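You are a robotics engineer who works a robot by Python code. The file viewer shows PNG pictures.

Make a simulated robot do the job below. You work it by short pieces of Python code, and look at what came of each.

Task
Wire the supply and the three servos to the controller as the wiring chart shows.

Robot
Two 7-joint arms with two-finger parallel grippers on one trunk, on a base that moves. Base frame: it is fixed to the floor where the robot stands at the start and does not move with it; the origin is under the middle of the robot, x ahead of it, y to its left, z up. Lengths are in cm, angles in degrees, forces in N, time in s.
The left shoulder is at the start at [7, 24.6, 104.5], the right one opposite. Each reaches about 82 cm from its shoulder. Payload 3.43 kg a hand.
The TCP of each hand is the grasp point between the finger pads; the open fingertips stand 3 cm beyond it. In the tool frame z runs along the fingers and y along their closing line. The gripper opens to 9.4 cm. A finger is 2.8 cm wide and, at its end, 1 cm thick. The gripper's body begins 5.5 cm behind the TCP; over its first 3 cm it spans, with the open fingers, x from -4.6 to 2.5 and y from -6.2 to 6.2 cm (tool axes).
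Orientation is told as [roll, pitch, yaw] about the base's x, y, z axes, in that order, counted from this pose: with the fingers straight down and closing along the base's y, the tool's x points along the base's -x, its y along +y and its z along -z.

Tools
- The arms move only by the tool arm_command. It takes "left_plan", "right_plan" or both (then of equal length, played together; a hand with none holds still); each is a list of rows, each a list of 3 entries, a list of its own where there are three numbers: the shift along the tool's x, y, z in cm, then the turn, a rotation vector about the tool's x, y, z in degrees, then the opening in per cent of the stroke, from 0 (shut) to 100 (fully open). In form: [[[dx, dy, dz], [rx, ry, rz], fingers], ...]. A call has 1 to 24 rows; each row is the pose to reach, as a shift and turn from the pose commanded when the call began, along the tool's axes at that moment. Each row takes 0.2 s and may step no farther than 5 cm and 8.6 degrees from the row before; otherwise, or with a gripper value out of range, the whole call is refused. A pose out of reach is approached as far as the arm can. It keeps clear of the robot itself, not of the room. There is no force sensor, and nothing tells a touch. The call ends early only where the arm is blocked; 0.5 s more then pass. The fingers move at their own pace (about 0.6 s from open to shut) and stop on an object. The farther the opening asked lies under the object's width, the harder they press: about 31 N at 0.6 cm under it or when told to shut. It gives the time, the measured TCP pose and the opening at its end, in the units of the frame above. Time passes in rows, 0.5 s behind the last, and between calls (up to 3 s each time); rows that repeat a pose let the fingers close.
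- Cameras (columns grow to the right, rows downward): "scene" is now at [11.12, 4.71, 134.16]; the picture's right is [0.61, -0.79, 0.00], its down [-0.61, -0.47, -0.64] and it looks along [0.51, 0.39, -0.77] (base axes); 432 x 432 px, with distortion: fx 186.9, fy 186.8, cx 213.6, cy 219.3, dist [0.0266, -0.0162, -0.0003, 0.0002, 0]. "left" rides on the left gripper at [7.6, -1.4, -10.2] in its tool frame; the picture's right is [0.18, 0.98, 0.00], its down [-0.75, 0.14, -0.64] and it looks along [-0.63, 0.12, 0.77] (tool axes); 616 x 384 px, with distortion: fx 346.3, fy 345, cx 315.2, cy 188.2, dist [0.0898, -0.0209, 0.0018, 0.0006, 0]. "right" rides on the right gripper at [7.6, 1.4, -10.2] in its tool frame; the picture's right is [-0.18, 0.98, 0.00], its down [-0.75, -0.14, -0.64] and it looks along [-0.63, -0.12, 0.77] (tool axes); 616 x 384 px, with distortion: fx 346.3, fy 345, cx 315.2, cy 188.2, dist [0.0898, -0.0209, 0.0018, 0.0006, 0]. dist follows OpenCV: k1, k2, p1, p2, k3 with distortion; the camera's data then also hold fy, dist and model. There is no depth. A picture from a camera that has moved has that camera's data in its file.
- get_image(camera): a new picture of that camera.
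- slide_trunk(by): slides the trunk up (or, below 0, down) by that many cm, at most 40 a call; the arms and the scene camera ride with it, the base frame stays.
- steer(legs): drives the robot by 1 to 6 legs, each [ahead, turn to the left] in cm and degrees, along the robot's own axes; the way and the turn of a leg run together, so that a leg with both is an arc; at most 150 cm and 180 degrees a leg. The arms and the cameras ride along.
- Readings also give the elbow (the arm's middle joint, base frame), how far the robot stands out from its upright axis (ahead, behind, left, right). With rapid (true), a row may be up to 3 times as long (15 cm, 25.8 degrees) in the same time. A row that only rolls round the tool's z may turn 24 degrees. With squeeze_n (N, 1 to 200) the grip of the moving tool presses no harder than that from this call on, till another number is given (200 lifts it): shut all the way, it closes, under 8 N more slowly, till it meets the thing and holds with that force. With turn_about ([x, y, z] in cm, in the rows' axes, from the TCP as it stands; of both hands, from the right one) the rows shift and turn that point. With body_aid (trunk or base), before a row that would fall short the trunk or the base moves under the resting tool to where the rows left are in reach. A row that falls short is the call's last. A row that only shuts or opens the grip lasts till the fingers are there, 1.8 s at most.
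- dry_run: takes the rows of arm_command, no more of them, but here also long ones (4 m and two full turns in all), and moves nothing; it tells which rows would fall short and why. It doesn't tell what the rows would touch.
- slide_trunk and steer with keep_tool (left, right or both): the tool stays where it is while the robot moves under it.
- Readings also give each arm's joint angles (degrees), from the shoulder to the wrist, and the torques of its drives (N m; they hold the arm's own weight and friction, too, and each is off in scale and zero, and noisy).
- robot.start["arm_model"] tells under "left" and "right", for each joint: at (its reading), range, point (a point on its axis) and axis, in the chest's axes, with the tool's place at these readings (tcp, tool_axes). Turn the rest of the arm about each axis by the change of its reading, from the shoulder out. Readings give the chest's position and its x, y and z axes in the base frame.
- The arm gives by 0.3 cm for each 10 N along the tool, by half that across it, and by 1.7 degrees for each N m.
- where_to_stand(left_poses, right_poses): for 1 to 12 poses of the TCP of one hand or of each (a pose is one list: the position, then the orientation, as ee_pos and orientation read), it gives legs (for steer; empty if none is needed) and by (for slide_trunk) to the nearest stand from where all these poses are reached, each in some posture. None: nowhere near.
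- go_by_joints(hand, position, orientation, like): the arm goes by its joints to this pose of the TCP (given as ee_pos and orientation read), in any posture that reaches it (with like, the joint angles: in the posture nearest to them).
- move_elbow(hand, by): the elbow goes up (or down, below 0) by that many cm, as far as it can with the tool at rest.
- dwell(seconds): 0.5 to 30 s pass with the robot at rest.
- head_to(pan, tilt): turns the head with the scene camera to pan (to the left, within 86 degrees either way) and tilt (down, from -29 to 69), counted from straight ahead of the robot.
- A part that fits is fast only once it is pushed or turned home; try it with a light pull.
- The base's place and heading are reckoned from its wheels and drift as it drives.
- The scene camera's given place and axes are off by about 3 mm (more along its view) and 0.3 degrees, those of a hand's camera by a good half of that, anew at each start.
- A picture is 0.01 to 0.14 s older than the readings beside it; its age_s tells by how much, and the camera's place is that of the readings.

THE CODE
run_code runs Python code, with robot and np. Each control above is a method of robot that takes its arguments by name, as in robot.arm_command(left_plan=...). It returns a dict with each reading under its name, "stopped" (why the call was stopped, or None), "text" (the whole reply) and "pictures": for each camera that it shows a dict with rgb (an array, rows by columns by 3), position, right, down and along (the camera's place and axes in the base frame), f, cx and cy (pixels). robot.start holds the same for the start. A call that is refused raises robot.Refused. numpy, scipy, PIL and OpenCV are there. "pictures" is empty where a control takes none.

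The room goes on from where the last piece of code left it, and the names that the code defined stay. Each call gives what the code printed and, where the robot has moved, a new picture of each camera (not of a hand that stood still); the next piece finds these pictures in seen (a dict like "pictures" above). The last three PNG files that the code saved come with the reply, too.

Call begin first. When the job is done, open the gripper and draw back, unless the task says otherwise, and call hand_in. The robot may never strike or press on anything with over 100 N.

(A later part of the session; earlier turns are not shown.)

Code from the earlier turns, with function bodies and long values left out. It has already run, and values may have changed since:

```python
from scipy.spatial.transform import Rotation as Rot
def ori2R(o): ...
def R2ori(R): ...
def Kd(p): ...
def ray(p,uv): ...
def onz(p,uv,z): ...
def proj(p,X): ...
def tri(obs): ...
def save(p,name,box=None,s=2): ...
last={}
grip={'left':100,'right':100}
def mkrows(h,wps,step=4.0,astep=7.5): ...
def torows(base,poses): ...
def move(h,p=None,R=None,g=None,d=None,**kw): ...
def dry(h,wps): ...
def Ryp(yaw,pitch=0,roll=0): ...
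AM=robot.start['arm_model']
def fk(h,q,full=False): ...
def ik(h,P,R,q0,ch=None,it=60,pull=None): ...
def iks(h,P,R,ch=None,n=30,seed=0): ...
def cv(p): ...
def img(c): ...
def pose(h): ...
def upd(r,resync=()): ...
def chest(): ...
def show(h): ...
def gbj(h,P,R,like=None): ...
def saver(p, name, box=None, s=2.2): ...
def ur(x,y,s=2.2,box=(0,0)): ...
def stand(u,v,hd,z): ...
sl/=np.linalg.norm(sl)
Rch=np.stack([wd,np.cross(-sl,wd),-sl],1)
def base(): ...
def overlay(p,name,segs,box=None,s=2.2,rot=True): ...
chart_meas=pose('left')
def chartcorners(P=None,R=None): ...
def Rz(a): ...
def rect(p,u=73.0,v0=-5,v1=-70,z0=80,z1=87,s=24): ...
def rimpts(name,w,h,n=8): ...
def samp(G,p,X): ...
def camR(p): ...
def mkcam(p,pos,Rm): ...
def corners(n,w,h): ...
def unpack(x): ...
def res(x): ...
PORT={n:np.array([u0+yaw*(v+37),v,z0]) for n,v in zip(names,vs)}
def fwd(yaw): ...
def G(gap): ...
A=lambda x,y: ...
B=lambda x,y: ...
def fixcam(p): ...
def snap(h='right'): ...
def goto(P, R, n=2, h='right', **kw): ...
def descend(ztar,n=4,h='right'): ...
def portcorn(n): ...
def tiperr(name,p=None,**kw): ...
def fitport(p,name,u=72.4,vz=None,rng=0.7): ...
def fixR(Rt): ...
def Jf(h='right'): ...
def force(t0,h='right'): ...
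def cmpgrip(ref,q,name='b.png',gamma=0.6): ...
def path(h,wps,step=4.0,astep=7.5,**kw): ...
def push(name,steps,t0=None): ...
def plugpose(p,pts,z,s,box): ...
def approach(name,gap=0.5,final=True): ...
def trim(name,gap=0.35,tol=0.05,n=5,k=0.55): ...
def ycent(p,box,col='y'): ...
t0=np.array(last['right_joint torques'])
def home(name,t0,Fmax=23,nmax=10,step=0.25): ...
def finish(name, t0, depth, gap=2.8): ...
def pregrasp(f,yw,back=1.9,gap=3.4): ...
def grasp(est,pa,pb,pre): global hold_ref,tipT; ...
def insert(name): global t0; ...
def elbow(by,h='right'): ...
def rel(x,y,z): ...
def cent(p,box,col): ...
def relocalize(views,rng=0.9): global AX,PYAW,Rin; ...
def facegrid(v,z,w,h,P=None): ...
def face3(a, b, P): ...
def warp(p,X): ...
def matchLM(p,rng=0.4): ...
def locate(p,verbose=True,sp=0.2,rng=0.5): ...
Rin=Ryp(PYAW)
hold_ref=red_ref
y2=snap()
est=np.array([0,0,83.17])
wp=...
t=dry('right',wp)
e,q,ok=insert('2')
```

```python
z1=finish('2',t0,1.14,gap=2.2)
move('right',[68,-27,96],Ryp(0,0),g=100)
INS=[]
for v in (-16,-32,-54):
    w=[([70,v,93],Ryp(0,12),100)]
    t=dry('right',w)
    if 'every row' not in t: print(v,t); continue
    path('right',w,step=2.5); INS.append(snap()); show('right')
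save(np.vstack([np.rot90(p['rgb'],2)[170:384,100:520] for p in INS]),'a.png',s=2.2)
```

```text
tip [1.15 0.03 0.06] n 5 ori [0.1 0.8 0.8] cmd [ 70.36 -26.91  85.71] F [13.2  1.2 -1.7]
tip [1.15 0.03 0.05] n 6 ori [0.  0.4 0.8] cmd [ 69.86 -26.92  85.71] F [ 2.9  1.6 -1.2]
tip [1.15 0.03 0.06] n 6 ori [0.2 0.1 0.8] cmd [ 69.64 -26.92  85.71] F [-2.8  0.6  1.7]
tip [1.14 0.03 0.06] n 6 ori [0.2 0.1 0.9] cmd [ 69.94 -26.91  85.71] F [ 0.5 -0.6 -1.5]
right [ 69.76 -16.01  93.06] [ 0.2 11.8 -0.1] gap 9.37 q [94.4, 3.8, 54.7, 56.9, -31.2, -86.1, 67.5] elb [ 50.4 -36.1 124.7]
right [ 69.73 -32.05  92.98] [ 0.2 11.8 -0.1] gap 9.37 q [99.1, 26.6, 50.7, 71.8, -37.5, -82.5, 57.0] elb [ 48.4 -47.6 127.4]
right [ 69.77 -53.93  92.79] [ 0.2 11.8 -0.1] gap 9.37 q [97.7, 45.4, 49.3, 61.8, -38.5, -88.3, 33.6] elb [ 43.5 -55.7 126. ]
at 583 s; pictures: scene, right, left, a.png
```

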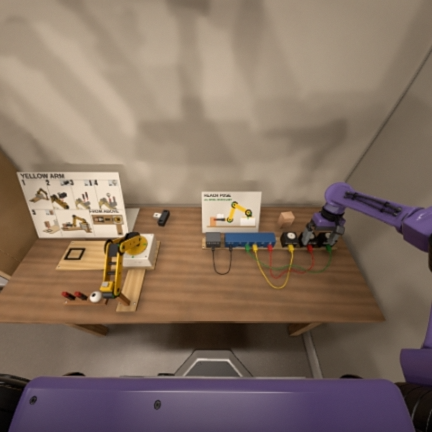

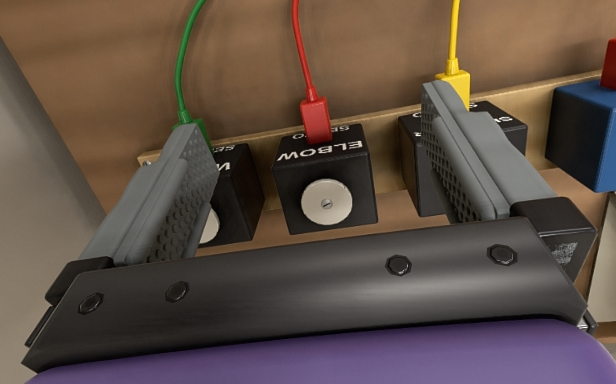

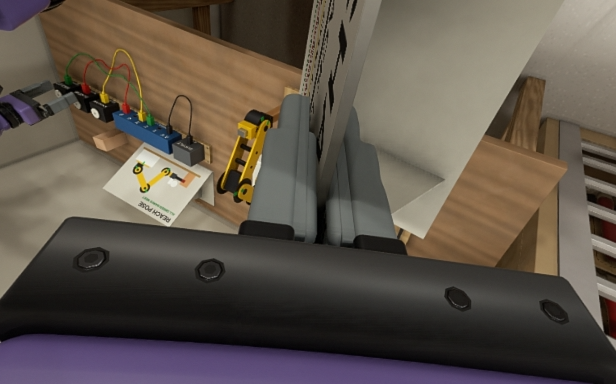

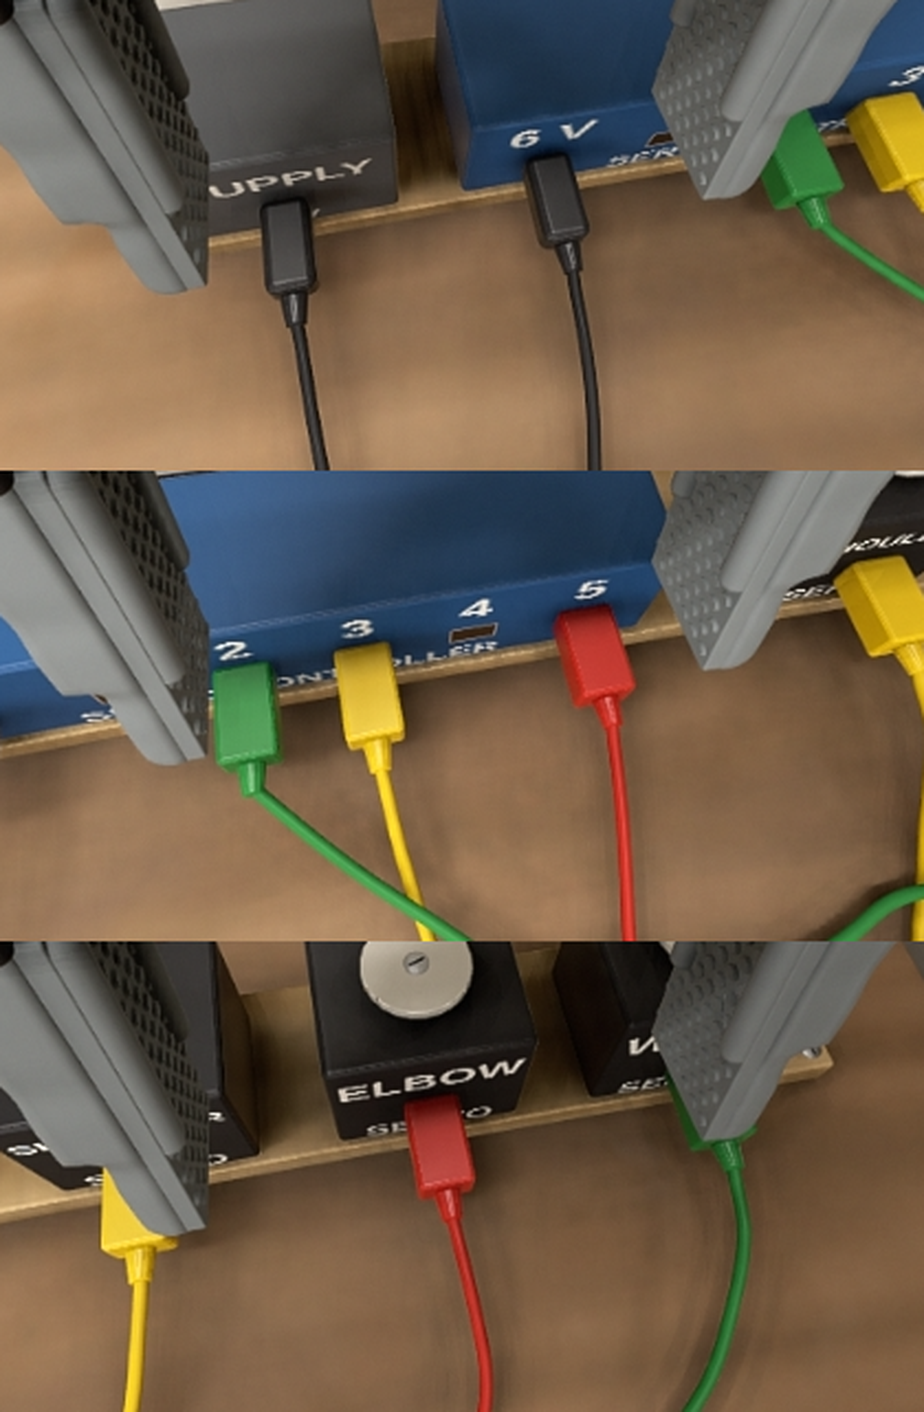

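```python
print(base(), chest()); show('left'); show('right')
snap()
```

```text
(array([ 14.4, -11.8, 124.8]), np.float64(-0.2)) (array([ 14.41881791, -11.84968312, 124.76      ]), array([[ 9.99946747e-01,  3.29299403e-03,  1.97772751e-04],
       [-3.29299403e-03,  9.99946747e-01,  4.59223191e-04],
       [-2.00000000e-04, -4.00000000e-04,  1.00000000e+00]]))
left [ 21.84  50.6  134.74] [-30.3   0.4  -2. ] gap 0.72 q [166.6, 23.4, -99.5, 71.3, 81.6, -161.0, -31.5] elb [ 26.8  26.8 149.7]
right [ 69.77 -53.93  92.79] [ 0.2 11.8 -0.1] gap 9.37 q [97.7, 45.4, 49.3, 61.8, -38.5, -88.3, 33.6] elb [ 43.5 -55.7 126. ]
at 583 s; pictures: none, as the robot has not moved
```

```python
wps=[((66,-50,102),Ryp(0,8),100),((60,-42,110),Ryp(0,0),100)]
print(dry('right',wps)[:300])
path('right',wps,step=3,astep=5); show('right')
p=snap()
overlay(p,'a.png',[[(45.8,-8.45,79.9),(44.3,-50.85,79.9),(63.4,-51.25,79.9),(64.8,-8.85,79.9),(45.8,-8.45,79.9)],[(42.7,0,79.9),(42.7,-70,79.9)]],s=2.2)
```

```text
every row is in reach
right [ 59.88 -42.13 110.17] [ 0.  -0.1 -0.2] gap 9.37 q [134.1, 64.5, 47.2, 113.9, -44.8, -97.9, 71.3] elb [ 33.  -61.9 133.2]
at 585 s; pictures: scene, right, a.png
```

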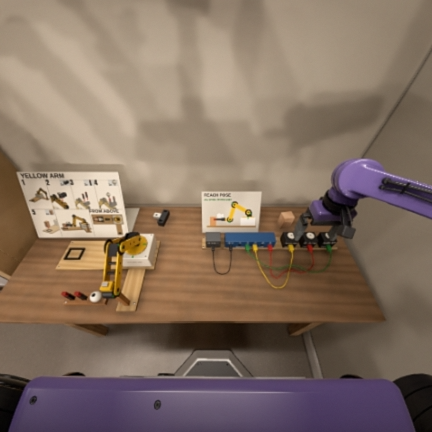

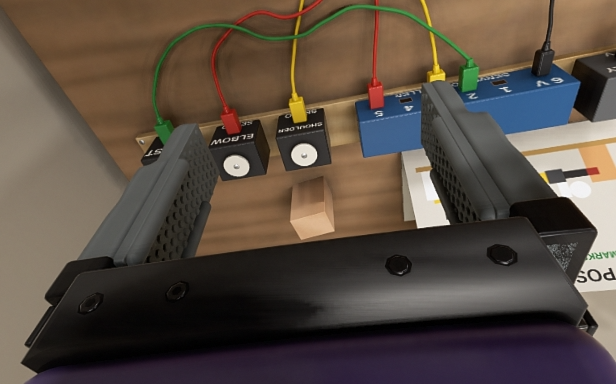

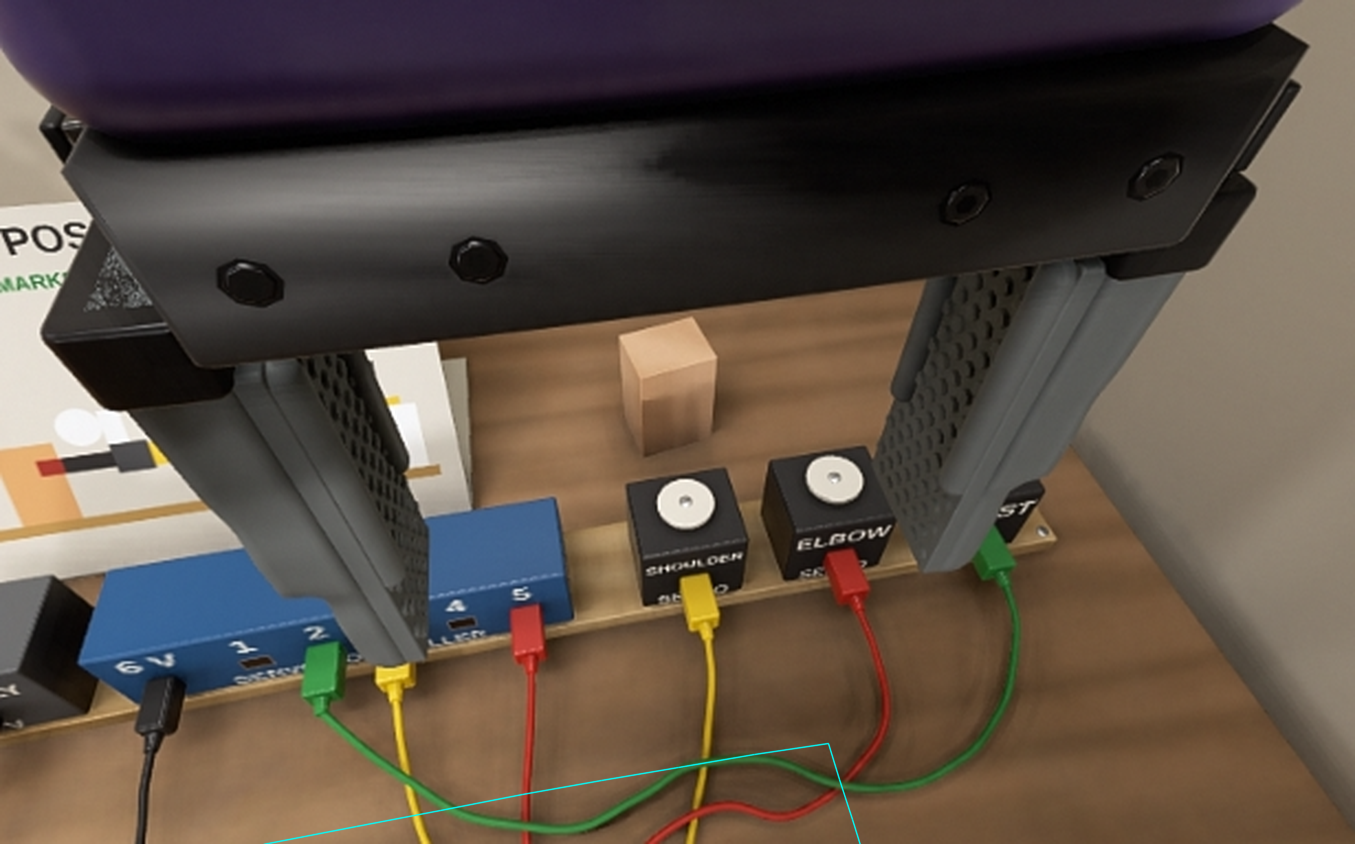

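```python
wps=[((52,-36,103),Ryp(0,18),100)]
t=dry('right',wps); print(t[:300])
if 'every row' in t:
    path('right',wps,step=3,astep=5); show('right')
p1=snap()
foot0=[(45.8,-8.45,79.9),(44.3,-50.85,79.9),(63.4,-51.25,79.9),(64.8,-8.85,79.9),(45.8,-8.45,79.9)]
overlay(p1,'a.png',[foot0,[(42.7,0,79.9),(42.7,-70,79.9)]],s=2.2)
```

```text
every row is in reach
right [ 51.62 -36.17 103.1 ] [-0.  17.8 -0.1] gap 9.37 q [126.5, 56.8, 43.2, 120.9, -37.3, -94.4, 78.4] elb [ 36.5 -59.9 133.3]
at 587 s; pictures: scene, right, a.png
```

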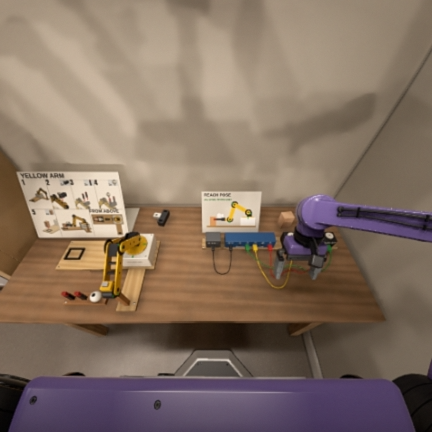

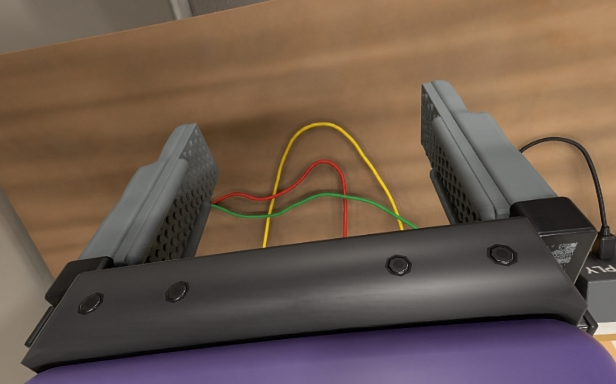

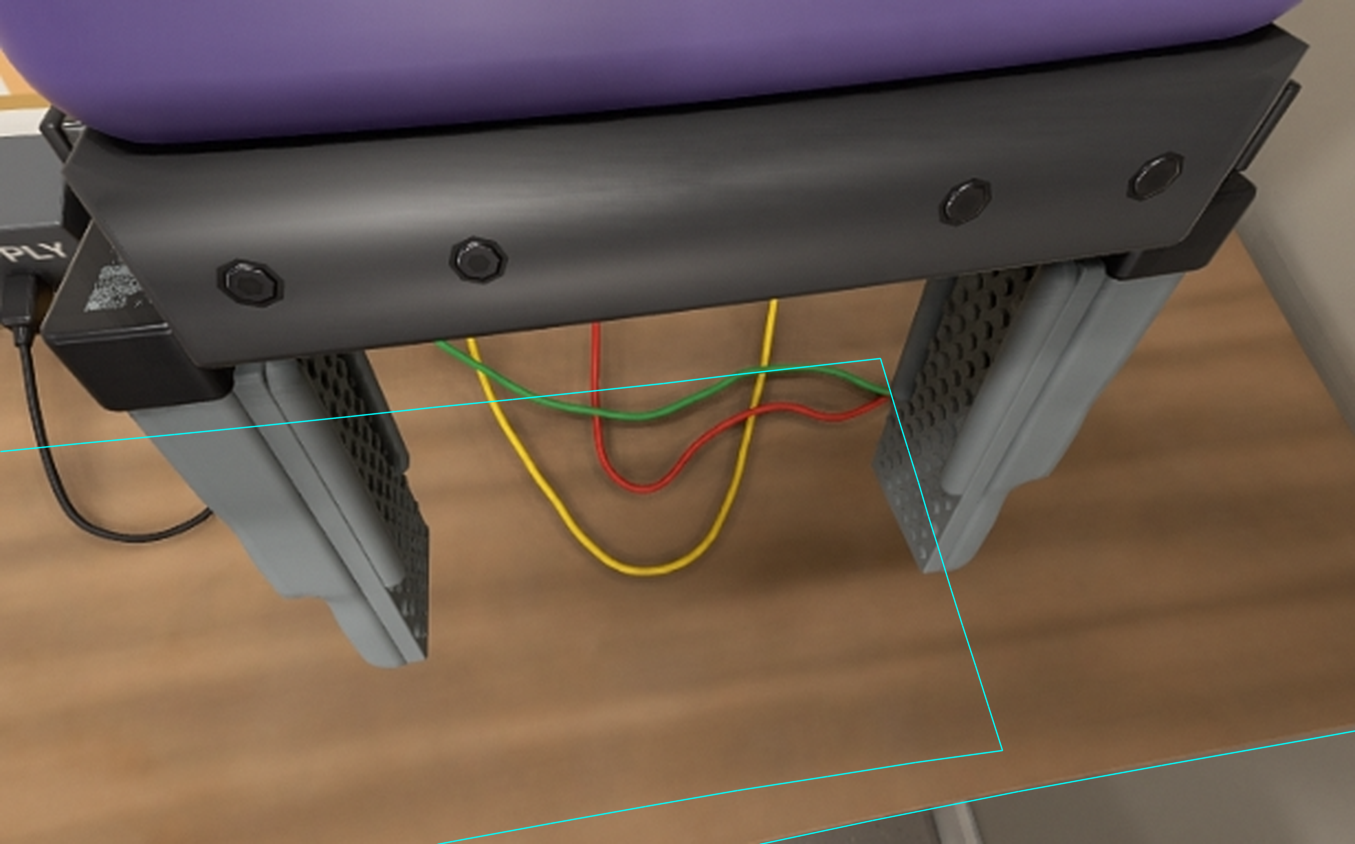

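```python
for nm,uv in dict(yel=(322,124),red=(324,161),grn=(326,195),blk=(553,138)).items():
    print(nm,onz(p1,uv,80.05).round(1))
wps=[(rel(34,-36,105),Ryp(0,8),100),(rel(29,-41,100),Ryp(0,0),100)]
t=dry('right',wps); print(t[:400])
if 'every row' in t:
    r=path('right',wps,step=3,astep=5); show('right'); print(r['text'][:1500])
```

```text
yel [ 54.3 -37.1  80. ]
red [ 58.2 -37.5  80. ]
grn [ 62.2 -38.   80. ]
blk [ 59.6 -15.4  80. ]
every row is in reach
right [ 42.85 -53.09  99.96] [ 0.1 -0.1 -0.1] gap 9.37 q [136.5, 130.3, 43.6, 138.8, -64.2, -134.5, 66.8] elb [ 10.9 -59.9 110.9]
t: 588.9
left_ee_pos: [-0.01, 55.14, 134.81]
left_orientation: [-30.3, 0.5, 21.3]
left_finger_gap: 0.72
left_joint angles: [166.7, 23.4, -99.5, 71.3, 81.6, -161.1, -31.4]
left_joint torques: [1.09, -15.2, -2.06, -6.83, -0.21, -0.45, -0.07]
left_elbow: [14.09, 35.38, 149.72]
right_ee_pos: [60.35, -31.81, 99.96]
right_orientation: [0.1, -0.1, 23.2]
right_finger_gap: 9.37
right_joint angles: [136.5, 130.3, 43.6, 138.8, -64.2, -134.5, 66.8]
right_joint torques: [1.18, -6.46, 4.3, 3.12, -0.06, -0.09, -0.02]
right_elbow: [33.72, -50.71, 110.92]
right joints allow a turn about the tool's z of: [110.0, -250.0]
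trunk travel left (down, up): [-82.8, 1.2]
robot x, y, heading: [17.66, -4.86, 23.2]
stands out: [34.4, 27.2, 78.2, 55.4]
chest position: [17.99, -5.17, 124.83]
chest axes: [[0.9197, 0.3926, -0.0002], [-0.3926, 0.9197, -0.0007], [-0.0001, 0.0007, 1.0]]
head pan, tilt: [0.1, 49.9]
at 589 s; pictures: scene, right
```

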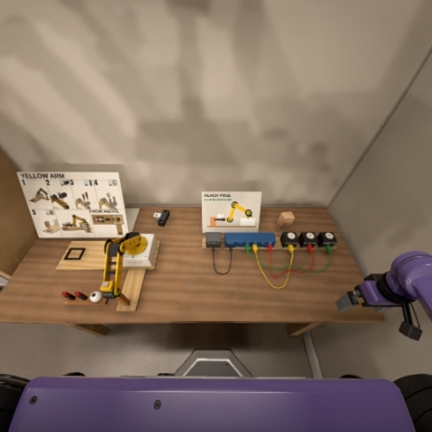

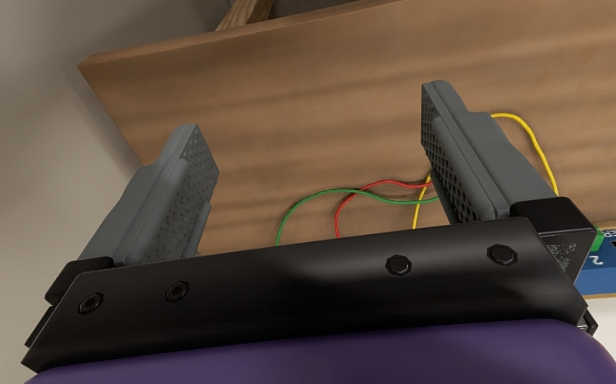

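```python
print(chartcorners().round(1))
b,hd=base()
upd(robot.steer(legs=[[float(24.0-b[0]),0]]),['left','right']); print(base())
upd(robot.steer(legs=[[0,float(-25.2-base()[1])]]),['left','right']); print(base())
show('left'); show('right'); print(chartcorners().round(1)); print(last['stands out'])
```

```text
[[ -0.2  37.6 111.1]
 [  0.8  52.8 137.1]
 [ 43.1  51.4 136.8]
 [ 42.2  36.  110.7]
 [  0.3  56.6 111. ]
 [ 42.7  55.1 110.7]]
(array([ 24.1, -12. , 124.7]), np.float64(-0.3))
(array([ 23.8, -11.8, 124.8]), np.float64(-25.0))
left [ 56.72  41.72 134.87] [-30.3   0.4 -26.8] gap 0.72 q [167.1, 23.5, -99.2, 70.9, 81.8, -161.6, -30.5] elb [ 51.1  18.3 149.8]
right [ 32.34 -61.22 100.04] [  0.    0.  -24.8] gap 9.37 q [136.3, 130.1, 43.8, 138.9, -64.1, -134.5, 66.9] elb [  0.3 -54.2 110.8]
[[ 31.3  39.1 111.1]
 [ 38.6  52.4 137.2]
 [ 76.3  33.5 136.9]
 [ 69.2  19.8 110.8]
 [ 39.7  56.1 111. ]
 [ 77.6  37.  110.7]]
[34.3, 27.2, 78.3, 55.4]
at 592 s; pictures: scene, right, left
```

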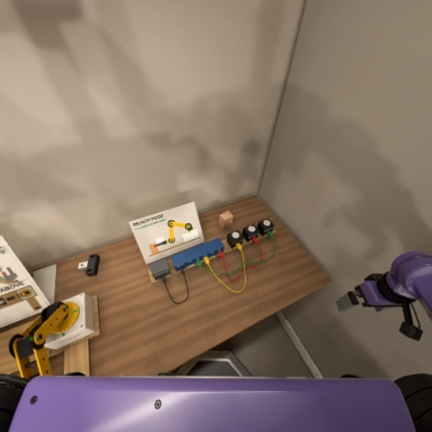

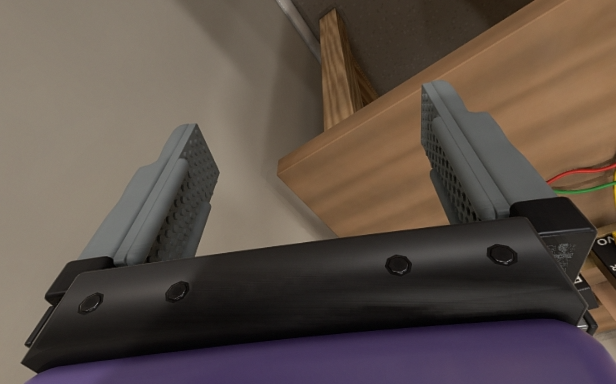

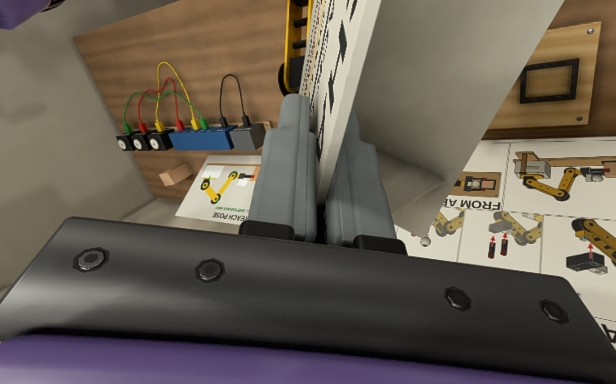

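```python
print(AM['left']['range'], grip)
gl=grip['left']
back=[((73,22,135),Rz(35)@Rch,gl),((74,-8,135),Rz(5)@Rch,gl),((68,-24,135),Rch,gl),((61,-30,132),Rch,gl)]
for k in range(1,5): print(k,dry('left',back[:k])[:400])
for p,R,g in back: print(chartcorners(np.array(p,float),R).round(0).tolist())
print(chart_meas, chartcorners(chart_meas,Rch).round(1))
```

```text
[[-66.0, 170.0], [-23.0, 147.0], [-147.0, 147.0], [2.0, 144.0], [-164.0, 164.0], [-164.0, 164.0], [-172.0, 172.0]] {'left': 0, 'right': 100}
1 every row is in reach
2 every row is in reach
3 every row is in reach
4 every row is in reach
[[50.0, 32.0, 111.0], [63.0, 40.0, 137.0], [86.0, 5.0, 137.0], [73.0, -3.0, 111.0], [66.0, 43.0, 111.0], [89.0, 7.0, 111.0]]
[[59.0, 13.0, 111.0], [74.0, 13.0, 137.0], [77.0, -29.0, 137.0], [61.0, -30.0, 111.0], [78.0, 14.0, 111.0], [80.0, -29.0, 111.0]]
[[55.0, -2.0, 111.0], [70.0, -3.0, 137.0], [69.0, -45.0, 137.0], [53.0, -45.0, 111.0], [74.0, -3.0, 111.0], [72.0, -45.0, 111.0]]
[[48.0, -8.0, 108.0], [63.0, -9.0, 134.0], [62.0, -51.0, 134.0], [46.0, -51.0, 108.0], [67.0, -9.0, 108.0], [65.0, -51.0, 108.0]]
Traceback (most recent call last):
  File "code113", line 6, in <module>
    print(chart_meas, chartcorners(chart_meas,Rch).round(1))
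                      ~~~~~~~~~~~~^^^^^^^^^^^^^^^^
  File "code22", line 7, in chartcorners
    return (R@chart_rel).T+P
           ~~~~~~~~~~~~~~~^~
ValueError: setting an array element with a sequence. The requested array has an inhomogeneous shape after 2 dimensions. The detected shape was (2, 3) + inhomogeneous part.
at 592 s; pictures: scene
```

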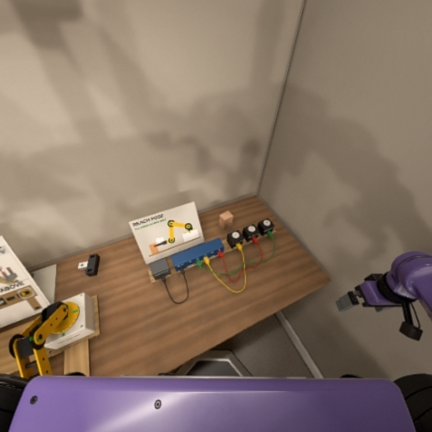

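```python
print(chart_meas)
path('left',back[:1],step=2.5,astep=4); show('left')
path('left',back[1:2],step=2.5,astep=4); show('left')
print(chartcorners().round(1))
```

```text
(array([ 59.12953611, -29.94014962, 103.96      ]), array([[ 3.31551784e-02,  8.64675774e-01, -5.01235015e-01],
       [ 9.99450216e-01, -2.86842497e-02,  1.66276780e-02],
       [ 2.77555756e-17, -5.01510737e-01, -8.65151421e-01]]))
left [ 72.98  21.73 135.06] [-30.1   0.1 -56.8] gap 0.72 q [153.9, 3.9, -66.9, 78.2, 90.2, -161.7, -26.5] elb [ 55.    5.7 150.1]
left [ 73.94  -8.15 135.05] [-30.2   0.2 -87.1] gap 0.72 q [159.9, -6.9, -15.5, 76.1, 85.5, -154.8, -7.8] elb [ 50.6  -0.5 150.8]
[[ 59.1  12.5 111.2]
 [ 74.2  12.9 137.3]
 [ 76.5 -29.3 137.1]
 [ 61.1 -29.9 111. ]
 [ 78.1  13.7 111.2]
 [ 80.2 -28.7 111. ]]
at 600 s; pictures: scene, left
```

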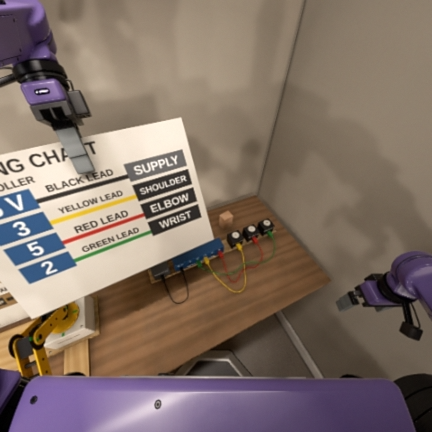

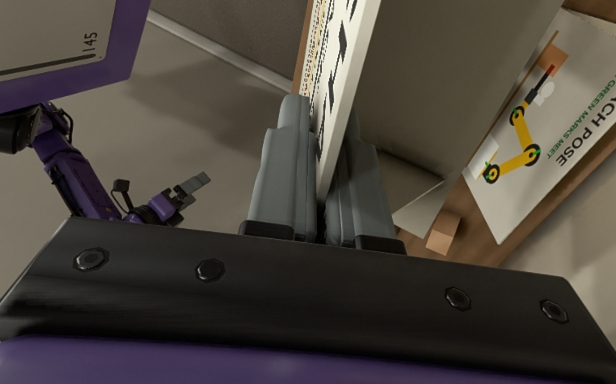

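```python
path('left',back[2:],step=2.5,astep=4); show('left')
Pc=np.array([59.13-0.34,-29.94-0.25,103.96])
wps=[(Pc+[-2,0,14],Rch,gl)]
t=dry('left',wps); print(t[:300])
if 'every row' in t: path('left',wps,step=2,astep=4); show('left')
pl=snap('left')
c,Rc=chest()
segs=[[rel(10,y,z) for z in (70,80,90,100)] for y in (-10,0,10)]+[[rel(10,y,z) for y in (-10,10)] for z in (70,80,90,100)]
overlay(pl,'a.png',segs,s=2)
print(dry('left',[(Pc+[-10,0,8],Rch,gl),(Pc+[-10,0,0.1],Rch,gl),(Pc+[-2,0,0.1],Rch,gl)])[:400])
```

```text
left [ 61.02 -30.24 131.79] [-30.3   0.4 -92. ] gap 0.72 q [155.8, -8.1, 28.2, 72.8, 63.6, -126.1, 7.9] elb [ 50.8  -3.4 149.9]
every row is in reach
left [ 56.56 -30.45 117.84] [-30.3   0.4 -92. ] gap 0.72 q [152.1, -7.5, 33.6, 93.8, 43.1, -91.4, -11.3] elb [ 52.3  -3.9 148.8]
every row is in reach
at 605 s; pictures: scene, left, a.png
```

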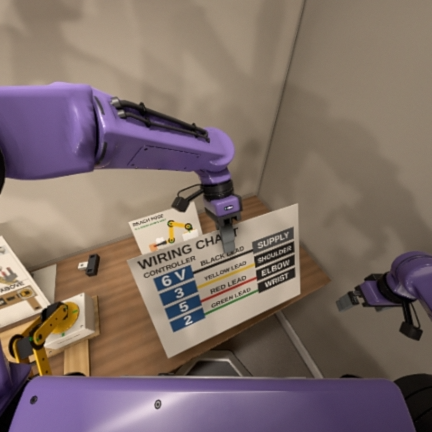

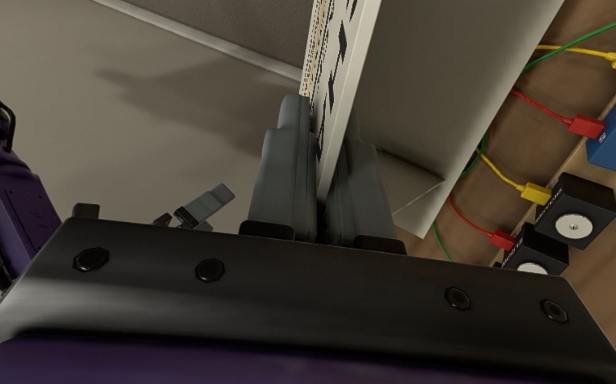

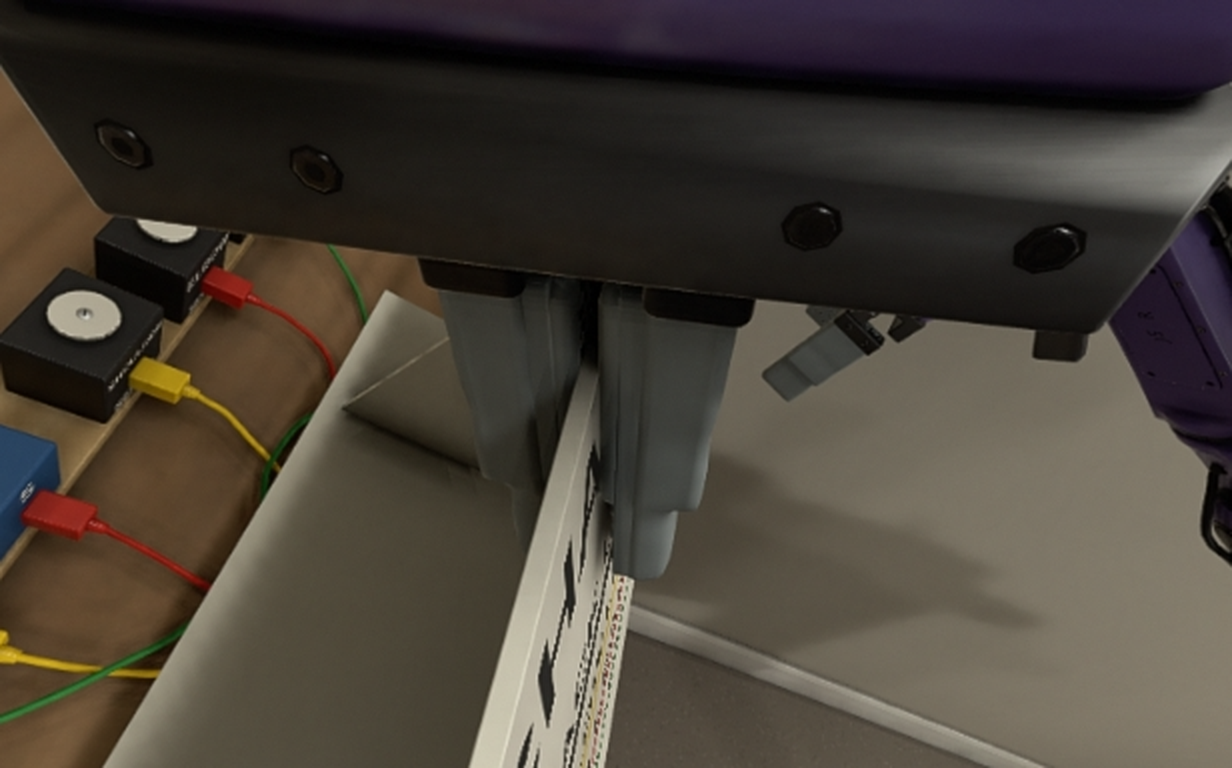

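```python
import inspect
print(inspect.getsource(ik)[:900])
c,Rc=chest()
for back_ in (0,5,7):
    for dz in (0,-6):
        ch=(c-Rc@[back_,0,0]+[0,0,dz],Rc)
        out=[]
        for P in (Pc+[-10,0,0],Pc+[-2,0,0],Pc+[-2,0,0]+8*sl):
            q,e=ik('left',P,Rch,np.array(last['left_joint angles']),ch)
            out.append((q.round(0).tolist(),round(float(e),2)))
        print(back_,dz,out)
cc=chartcorners(Pc+[-10,0,0],Rch)
print(((cc-c)@Rc).round(1))
```

```text
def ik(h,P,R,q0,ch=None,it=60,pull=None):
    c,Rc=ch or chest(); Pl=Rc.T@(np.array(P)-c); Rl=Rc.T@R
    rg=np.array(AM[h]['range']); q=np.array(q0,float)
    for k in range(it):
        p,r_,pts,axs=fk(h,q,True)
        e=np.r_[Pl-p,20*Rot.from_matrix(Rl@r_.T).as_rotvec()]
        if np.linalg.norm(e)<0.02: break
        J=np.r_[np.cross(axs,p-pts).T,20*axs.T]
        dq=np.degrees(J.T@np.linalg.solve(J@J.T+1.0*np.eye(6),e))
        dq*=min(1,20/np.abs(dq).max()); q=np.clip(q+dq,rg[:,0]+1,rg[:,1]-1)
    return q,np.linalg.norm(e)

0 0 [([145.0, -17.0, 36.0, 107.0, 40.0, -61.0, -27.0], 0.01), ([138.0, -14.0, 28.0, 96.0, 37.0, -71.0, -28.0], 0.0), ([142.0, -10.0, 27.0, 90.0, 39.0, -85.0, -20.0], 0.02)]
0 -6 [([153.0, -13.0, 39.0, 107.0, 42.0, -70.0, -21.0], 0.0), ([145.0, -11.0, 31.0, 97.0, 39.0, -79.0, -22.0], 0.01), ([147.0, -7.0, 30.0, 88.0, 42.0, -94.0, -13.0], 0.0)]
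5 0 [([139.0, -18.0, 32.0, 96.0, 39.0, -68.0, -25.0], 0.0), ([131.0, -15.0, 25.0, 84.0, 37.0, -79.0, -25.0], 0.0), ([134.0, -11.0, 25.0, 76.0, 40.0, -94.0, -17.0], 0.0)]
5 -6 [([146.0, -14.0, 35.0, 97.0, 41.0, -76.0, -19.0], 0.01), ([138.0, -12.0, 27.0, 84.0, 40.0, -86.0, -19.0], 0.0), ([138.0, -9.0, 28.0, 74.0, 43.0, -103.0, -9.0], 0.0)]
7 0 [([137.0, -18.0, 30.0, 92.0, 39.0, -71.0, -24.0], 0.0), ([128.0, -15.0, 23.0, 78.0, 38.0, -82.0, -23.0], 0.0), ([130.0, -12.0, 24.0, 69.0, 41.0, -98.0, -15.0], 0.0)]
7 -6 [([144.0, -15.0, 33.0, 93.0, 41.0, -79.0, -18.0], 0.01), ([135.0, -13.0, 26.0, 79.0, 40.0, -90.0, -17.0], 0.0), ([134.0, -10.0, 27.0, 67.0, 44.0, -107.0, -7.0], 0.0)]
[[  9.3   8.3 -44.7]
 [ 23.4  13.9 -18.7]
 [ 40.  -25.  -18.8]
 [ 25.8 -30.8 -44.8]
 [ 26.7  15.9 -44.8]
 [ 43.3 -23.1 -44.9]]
at 605 s; pictures: none, as the robot has not moved
```

```python
upd(robot.steer(legs=[[-7,0]],keep_tool='left'),['left','right']); print(base()); show('left'); show('right')
wps=[((27,-58,97),Ryp(20,0),100),((29,-58,97),Ryp(50,0),100)]
t=dry('right',wps); print(t[:400])
if 'every row' in t:
    path('right',wps,step=2,astep=7); show('right'); print(last['stands out'])
pr=snap()
cc=chartcorners()
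overlay(pr,'a.png',[cc[[0,1,2,3,0,4,5,3]],foot0],s=2)
```

```text
(array([ 17.4,  -9.1, 124.8]), np.float64(-25.0))
left [ 56.58 -30.38 117.78] [-30.2   0.2 -92. ] gap 0.72 q [140.7, -9.1, 30.6, 76.0, 43.0, -101.3, -7.3] elb [ 49.4  -3.5 145.1]
right [ 25.97 -58.4   99.94] [  0.    0.  -24.8] gap 9.37 q [136.3, 130.2, 43.8, 138.9, -64.2, -134.5, 66.8] elb [ -6.  -51.1 111. ]
every row is in reach
right [ 28.99 -58.11  96.95] [-0.1  0.  50. ] gap 9.37 q [146.0, 130.3, 29.7, 134.8, -72.8, -132.2, -8.0] elb [ -3.3 -51.8 109. ]
[59.6, 27.2, 30.9, 55.3]
at 610 s; pictures: scene, right, a.png
```

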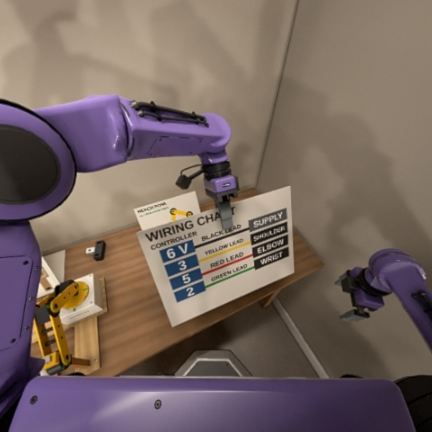

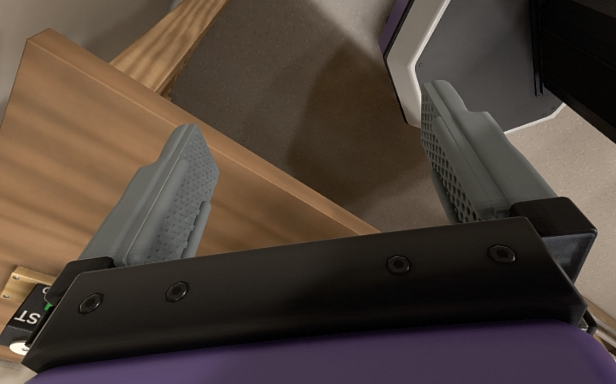

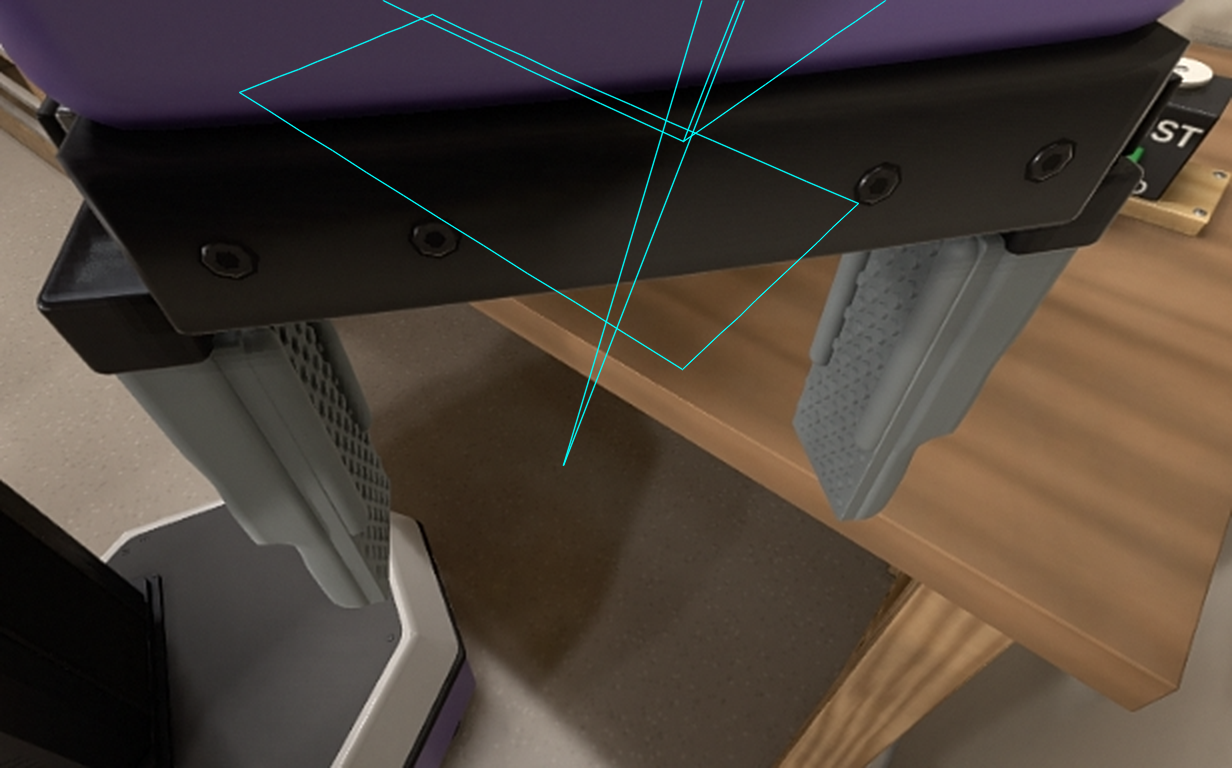

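```python
wps=[((28,-57,95),Ryp(42,-24),100)]
t=dry('right',wps); print(t[:400])
if 'every row' in t:
    path('right',wps,step=2,astep=6); show('right'); print(last['stands out'])
wps=[(Pc+[-10,0,9],Rch,gl),(Pc+[-10,0,2],Rch,gl)]
t=dry('left',wps); print(t[:300])
if 'every row' in t: path('left',wps,step=1.5,astep=4); show('left')
pr=snap(); pl=snap('left')
cc=chartcorners(); print(cc.round(1))
overlay(pr,'a.png',[cc[[0,1,2,3,0,4,5,3]],foot0,[(42.7,0,79.9),(42.7,-70,79.9)]],s=2)
overlay(pl,'b.png',[cc[[3,0,4,5,3]],foot0],s=2)
```

```text
every row is in reach
right [ 28.19 -57.04  95.03] [  0.1 -23.9  42.2] gap 9.37 q [133.6, 139.1, 41.3, 130.3, -68.9, -106.7, -29.4] elb [ -7.2 -47.  109.1]
[59.5, 27.2, 30.9, 53.2]
every row is in reach
left [ 48.76 -30.2  105.95] [-30.4   0.1 -92.2] gap 0.72 q [135.8, -11.8, 35.3, 92.3, 30.5, -72.4, -17.2] elb [ 50.2  -5.7 143.5]
[[ 35.7  -8.3  82.1]
 [ 51.   -9.2 108.1]
 [ 49.4 -51.5 108. ]
 [ 34.  -50.7  82. ]
 [ 54.7  -8.8  82. ]
 [ 53.1 -51.2  81.9]]
at 614 s; pictures: scene, right, left, a.png, b.png
```

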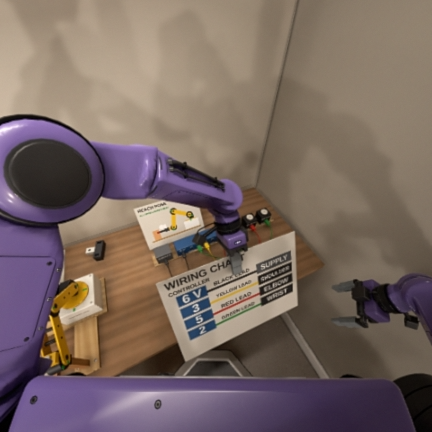

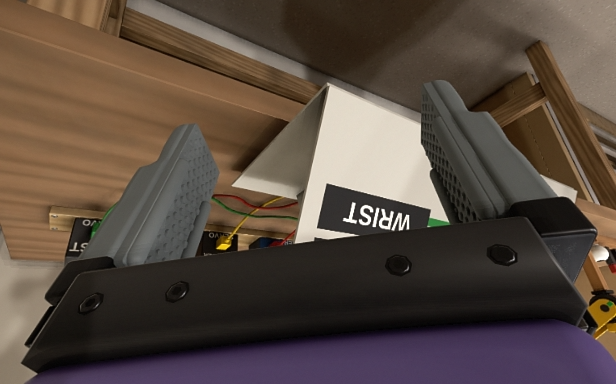

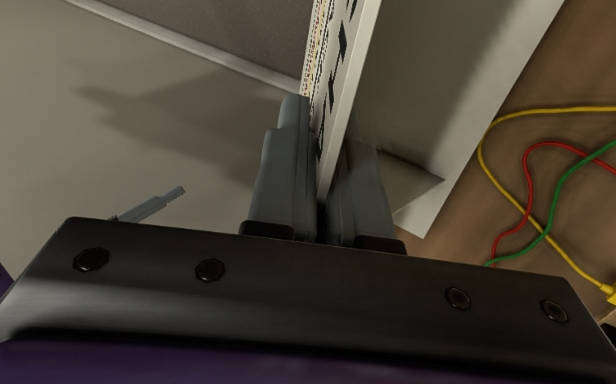

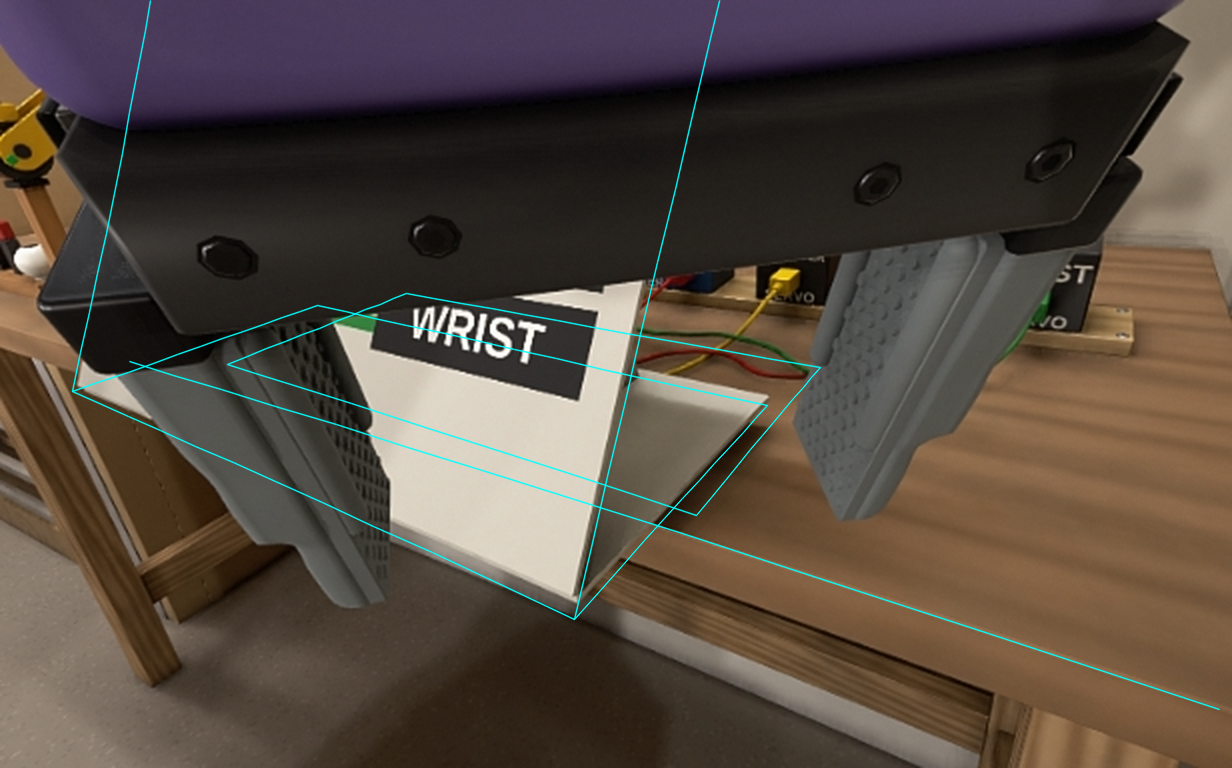

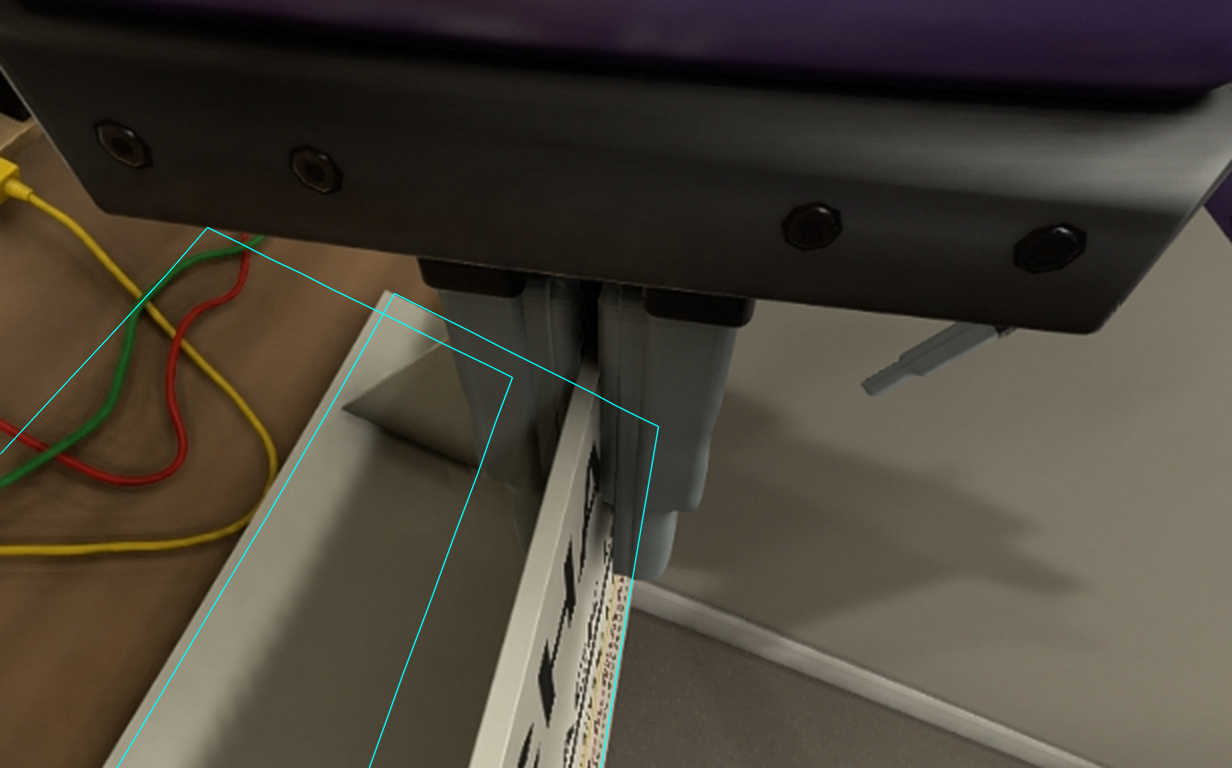

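```python
Rt=Rot.from_rotvec(np.radians(0.6)*np.array([0,1,0])).as_matrix()@Rch   # rear edge a little lower than the front
print(chartcorners(Pc,Rt).round(2))
move('left',Pc+[-10.4,0,0.9],Rt,step=0.6); show('left')
move('left',Pc+[-10.4,0,0.6],Rt,step=0.3)
def tq(n=4):
    return np.mean([robot.get_image(camera='left').get('left_joint torques',last['left_joint torques']) for i in range(n)],0)
t0=np.array(last['left_joint torques'])
for dz in (0.35,0.15,0.0):
    move('left',Pc+[-10.4,0,dz],Rt,step=0.3)
    print(dz,pose('left')[0].round(2),R2ori(pose('left')[1]).round(1),force(t0,'left'),last['left_joint torques'])
pr=snap(); pl=snap('left')
saver(pr,'a.png'); saver(pl,'b.png')
```

```text
[[ 45.49  -8.36  80.23]
 [ 60.92  -9.21 106.14]
 [ 59.55 -51.46 106.03]
 [ 43.93 -50.76  80.12]
 [ 64.49  -8.79  79.99]
 [ 63.03 -51.18  79.88]]
left [ 48.56 -30.27 105.06] [-30.8  -0.1 -92. ] gap 0.72 q [134.5, -12.1, 35.1, 92.6, 30.1, -70.9, -18.3] elb [ 50.6  -5.6 142.7]
0.35 [ 48.66 -30.16 104.44] [-30.8  -0.1 -92. ] [0.  0.3 0.4] [13.47, 5.3, 3.61, -5.55, 0.55, -0.13, -0.12]
0.15 [ 48.57 -30.14 104.03] [-30.8  -0.1 -92. ] [-0.2  0.6  0.4] [13.34, 5.29, 3.65, -5.48, 0.61, -0.29, -0.08]
0.0 [ 48.46 -30.04 104.06] [-30.7   0.2 -92.2] [-0.1 -0.  -3.7] [12.37, 4.33, 3.08, -4.84, 0.32, 0.11, -0.13]
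at 618 s; pictures: scene, left, a.png, b.png
```

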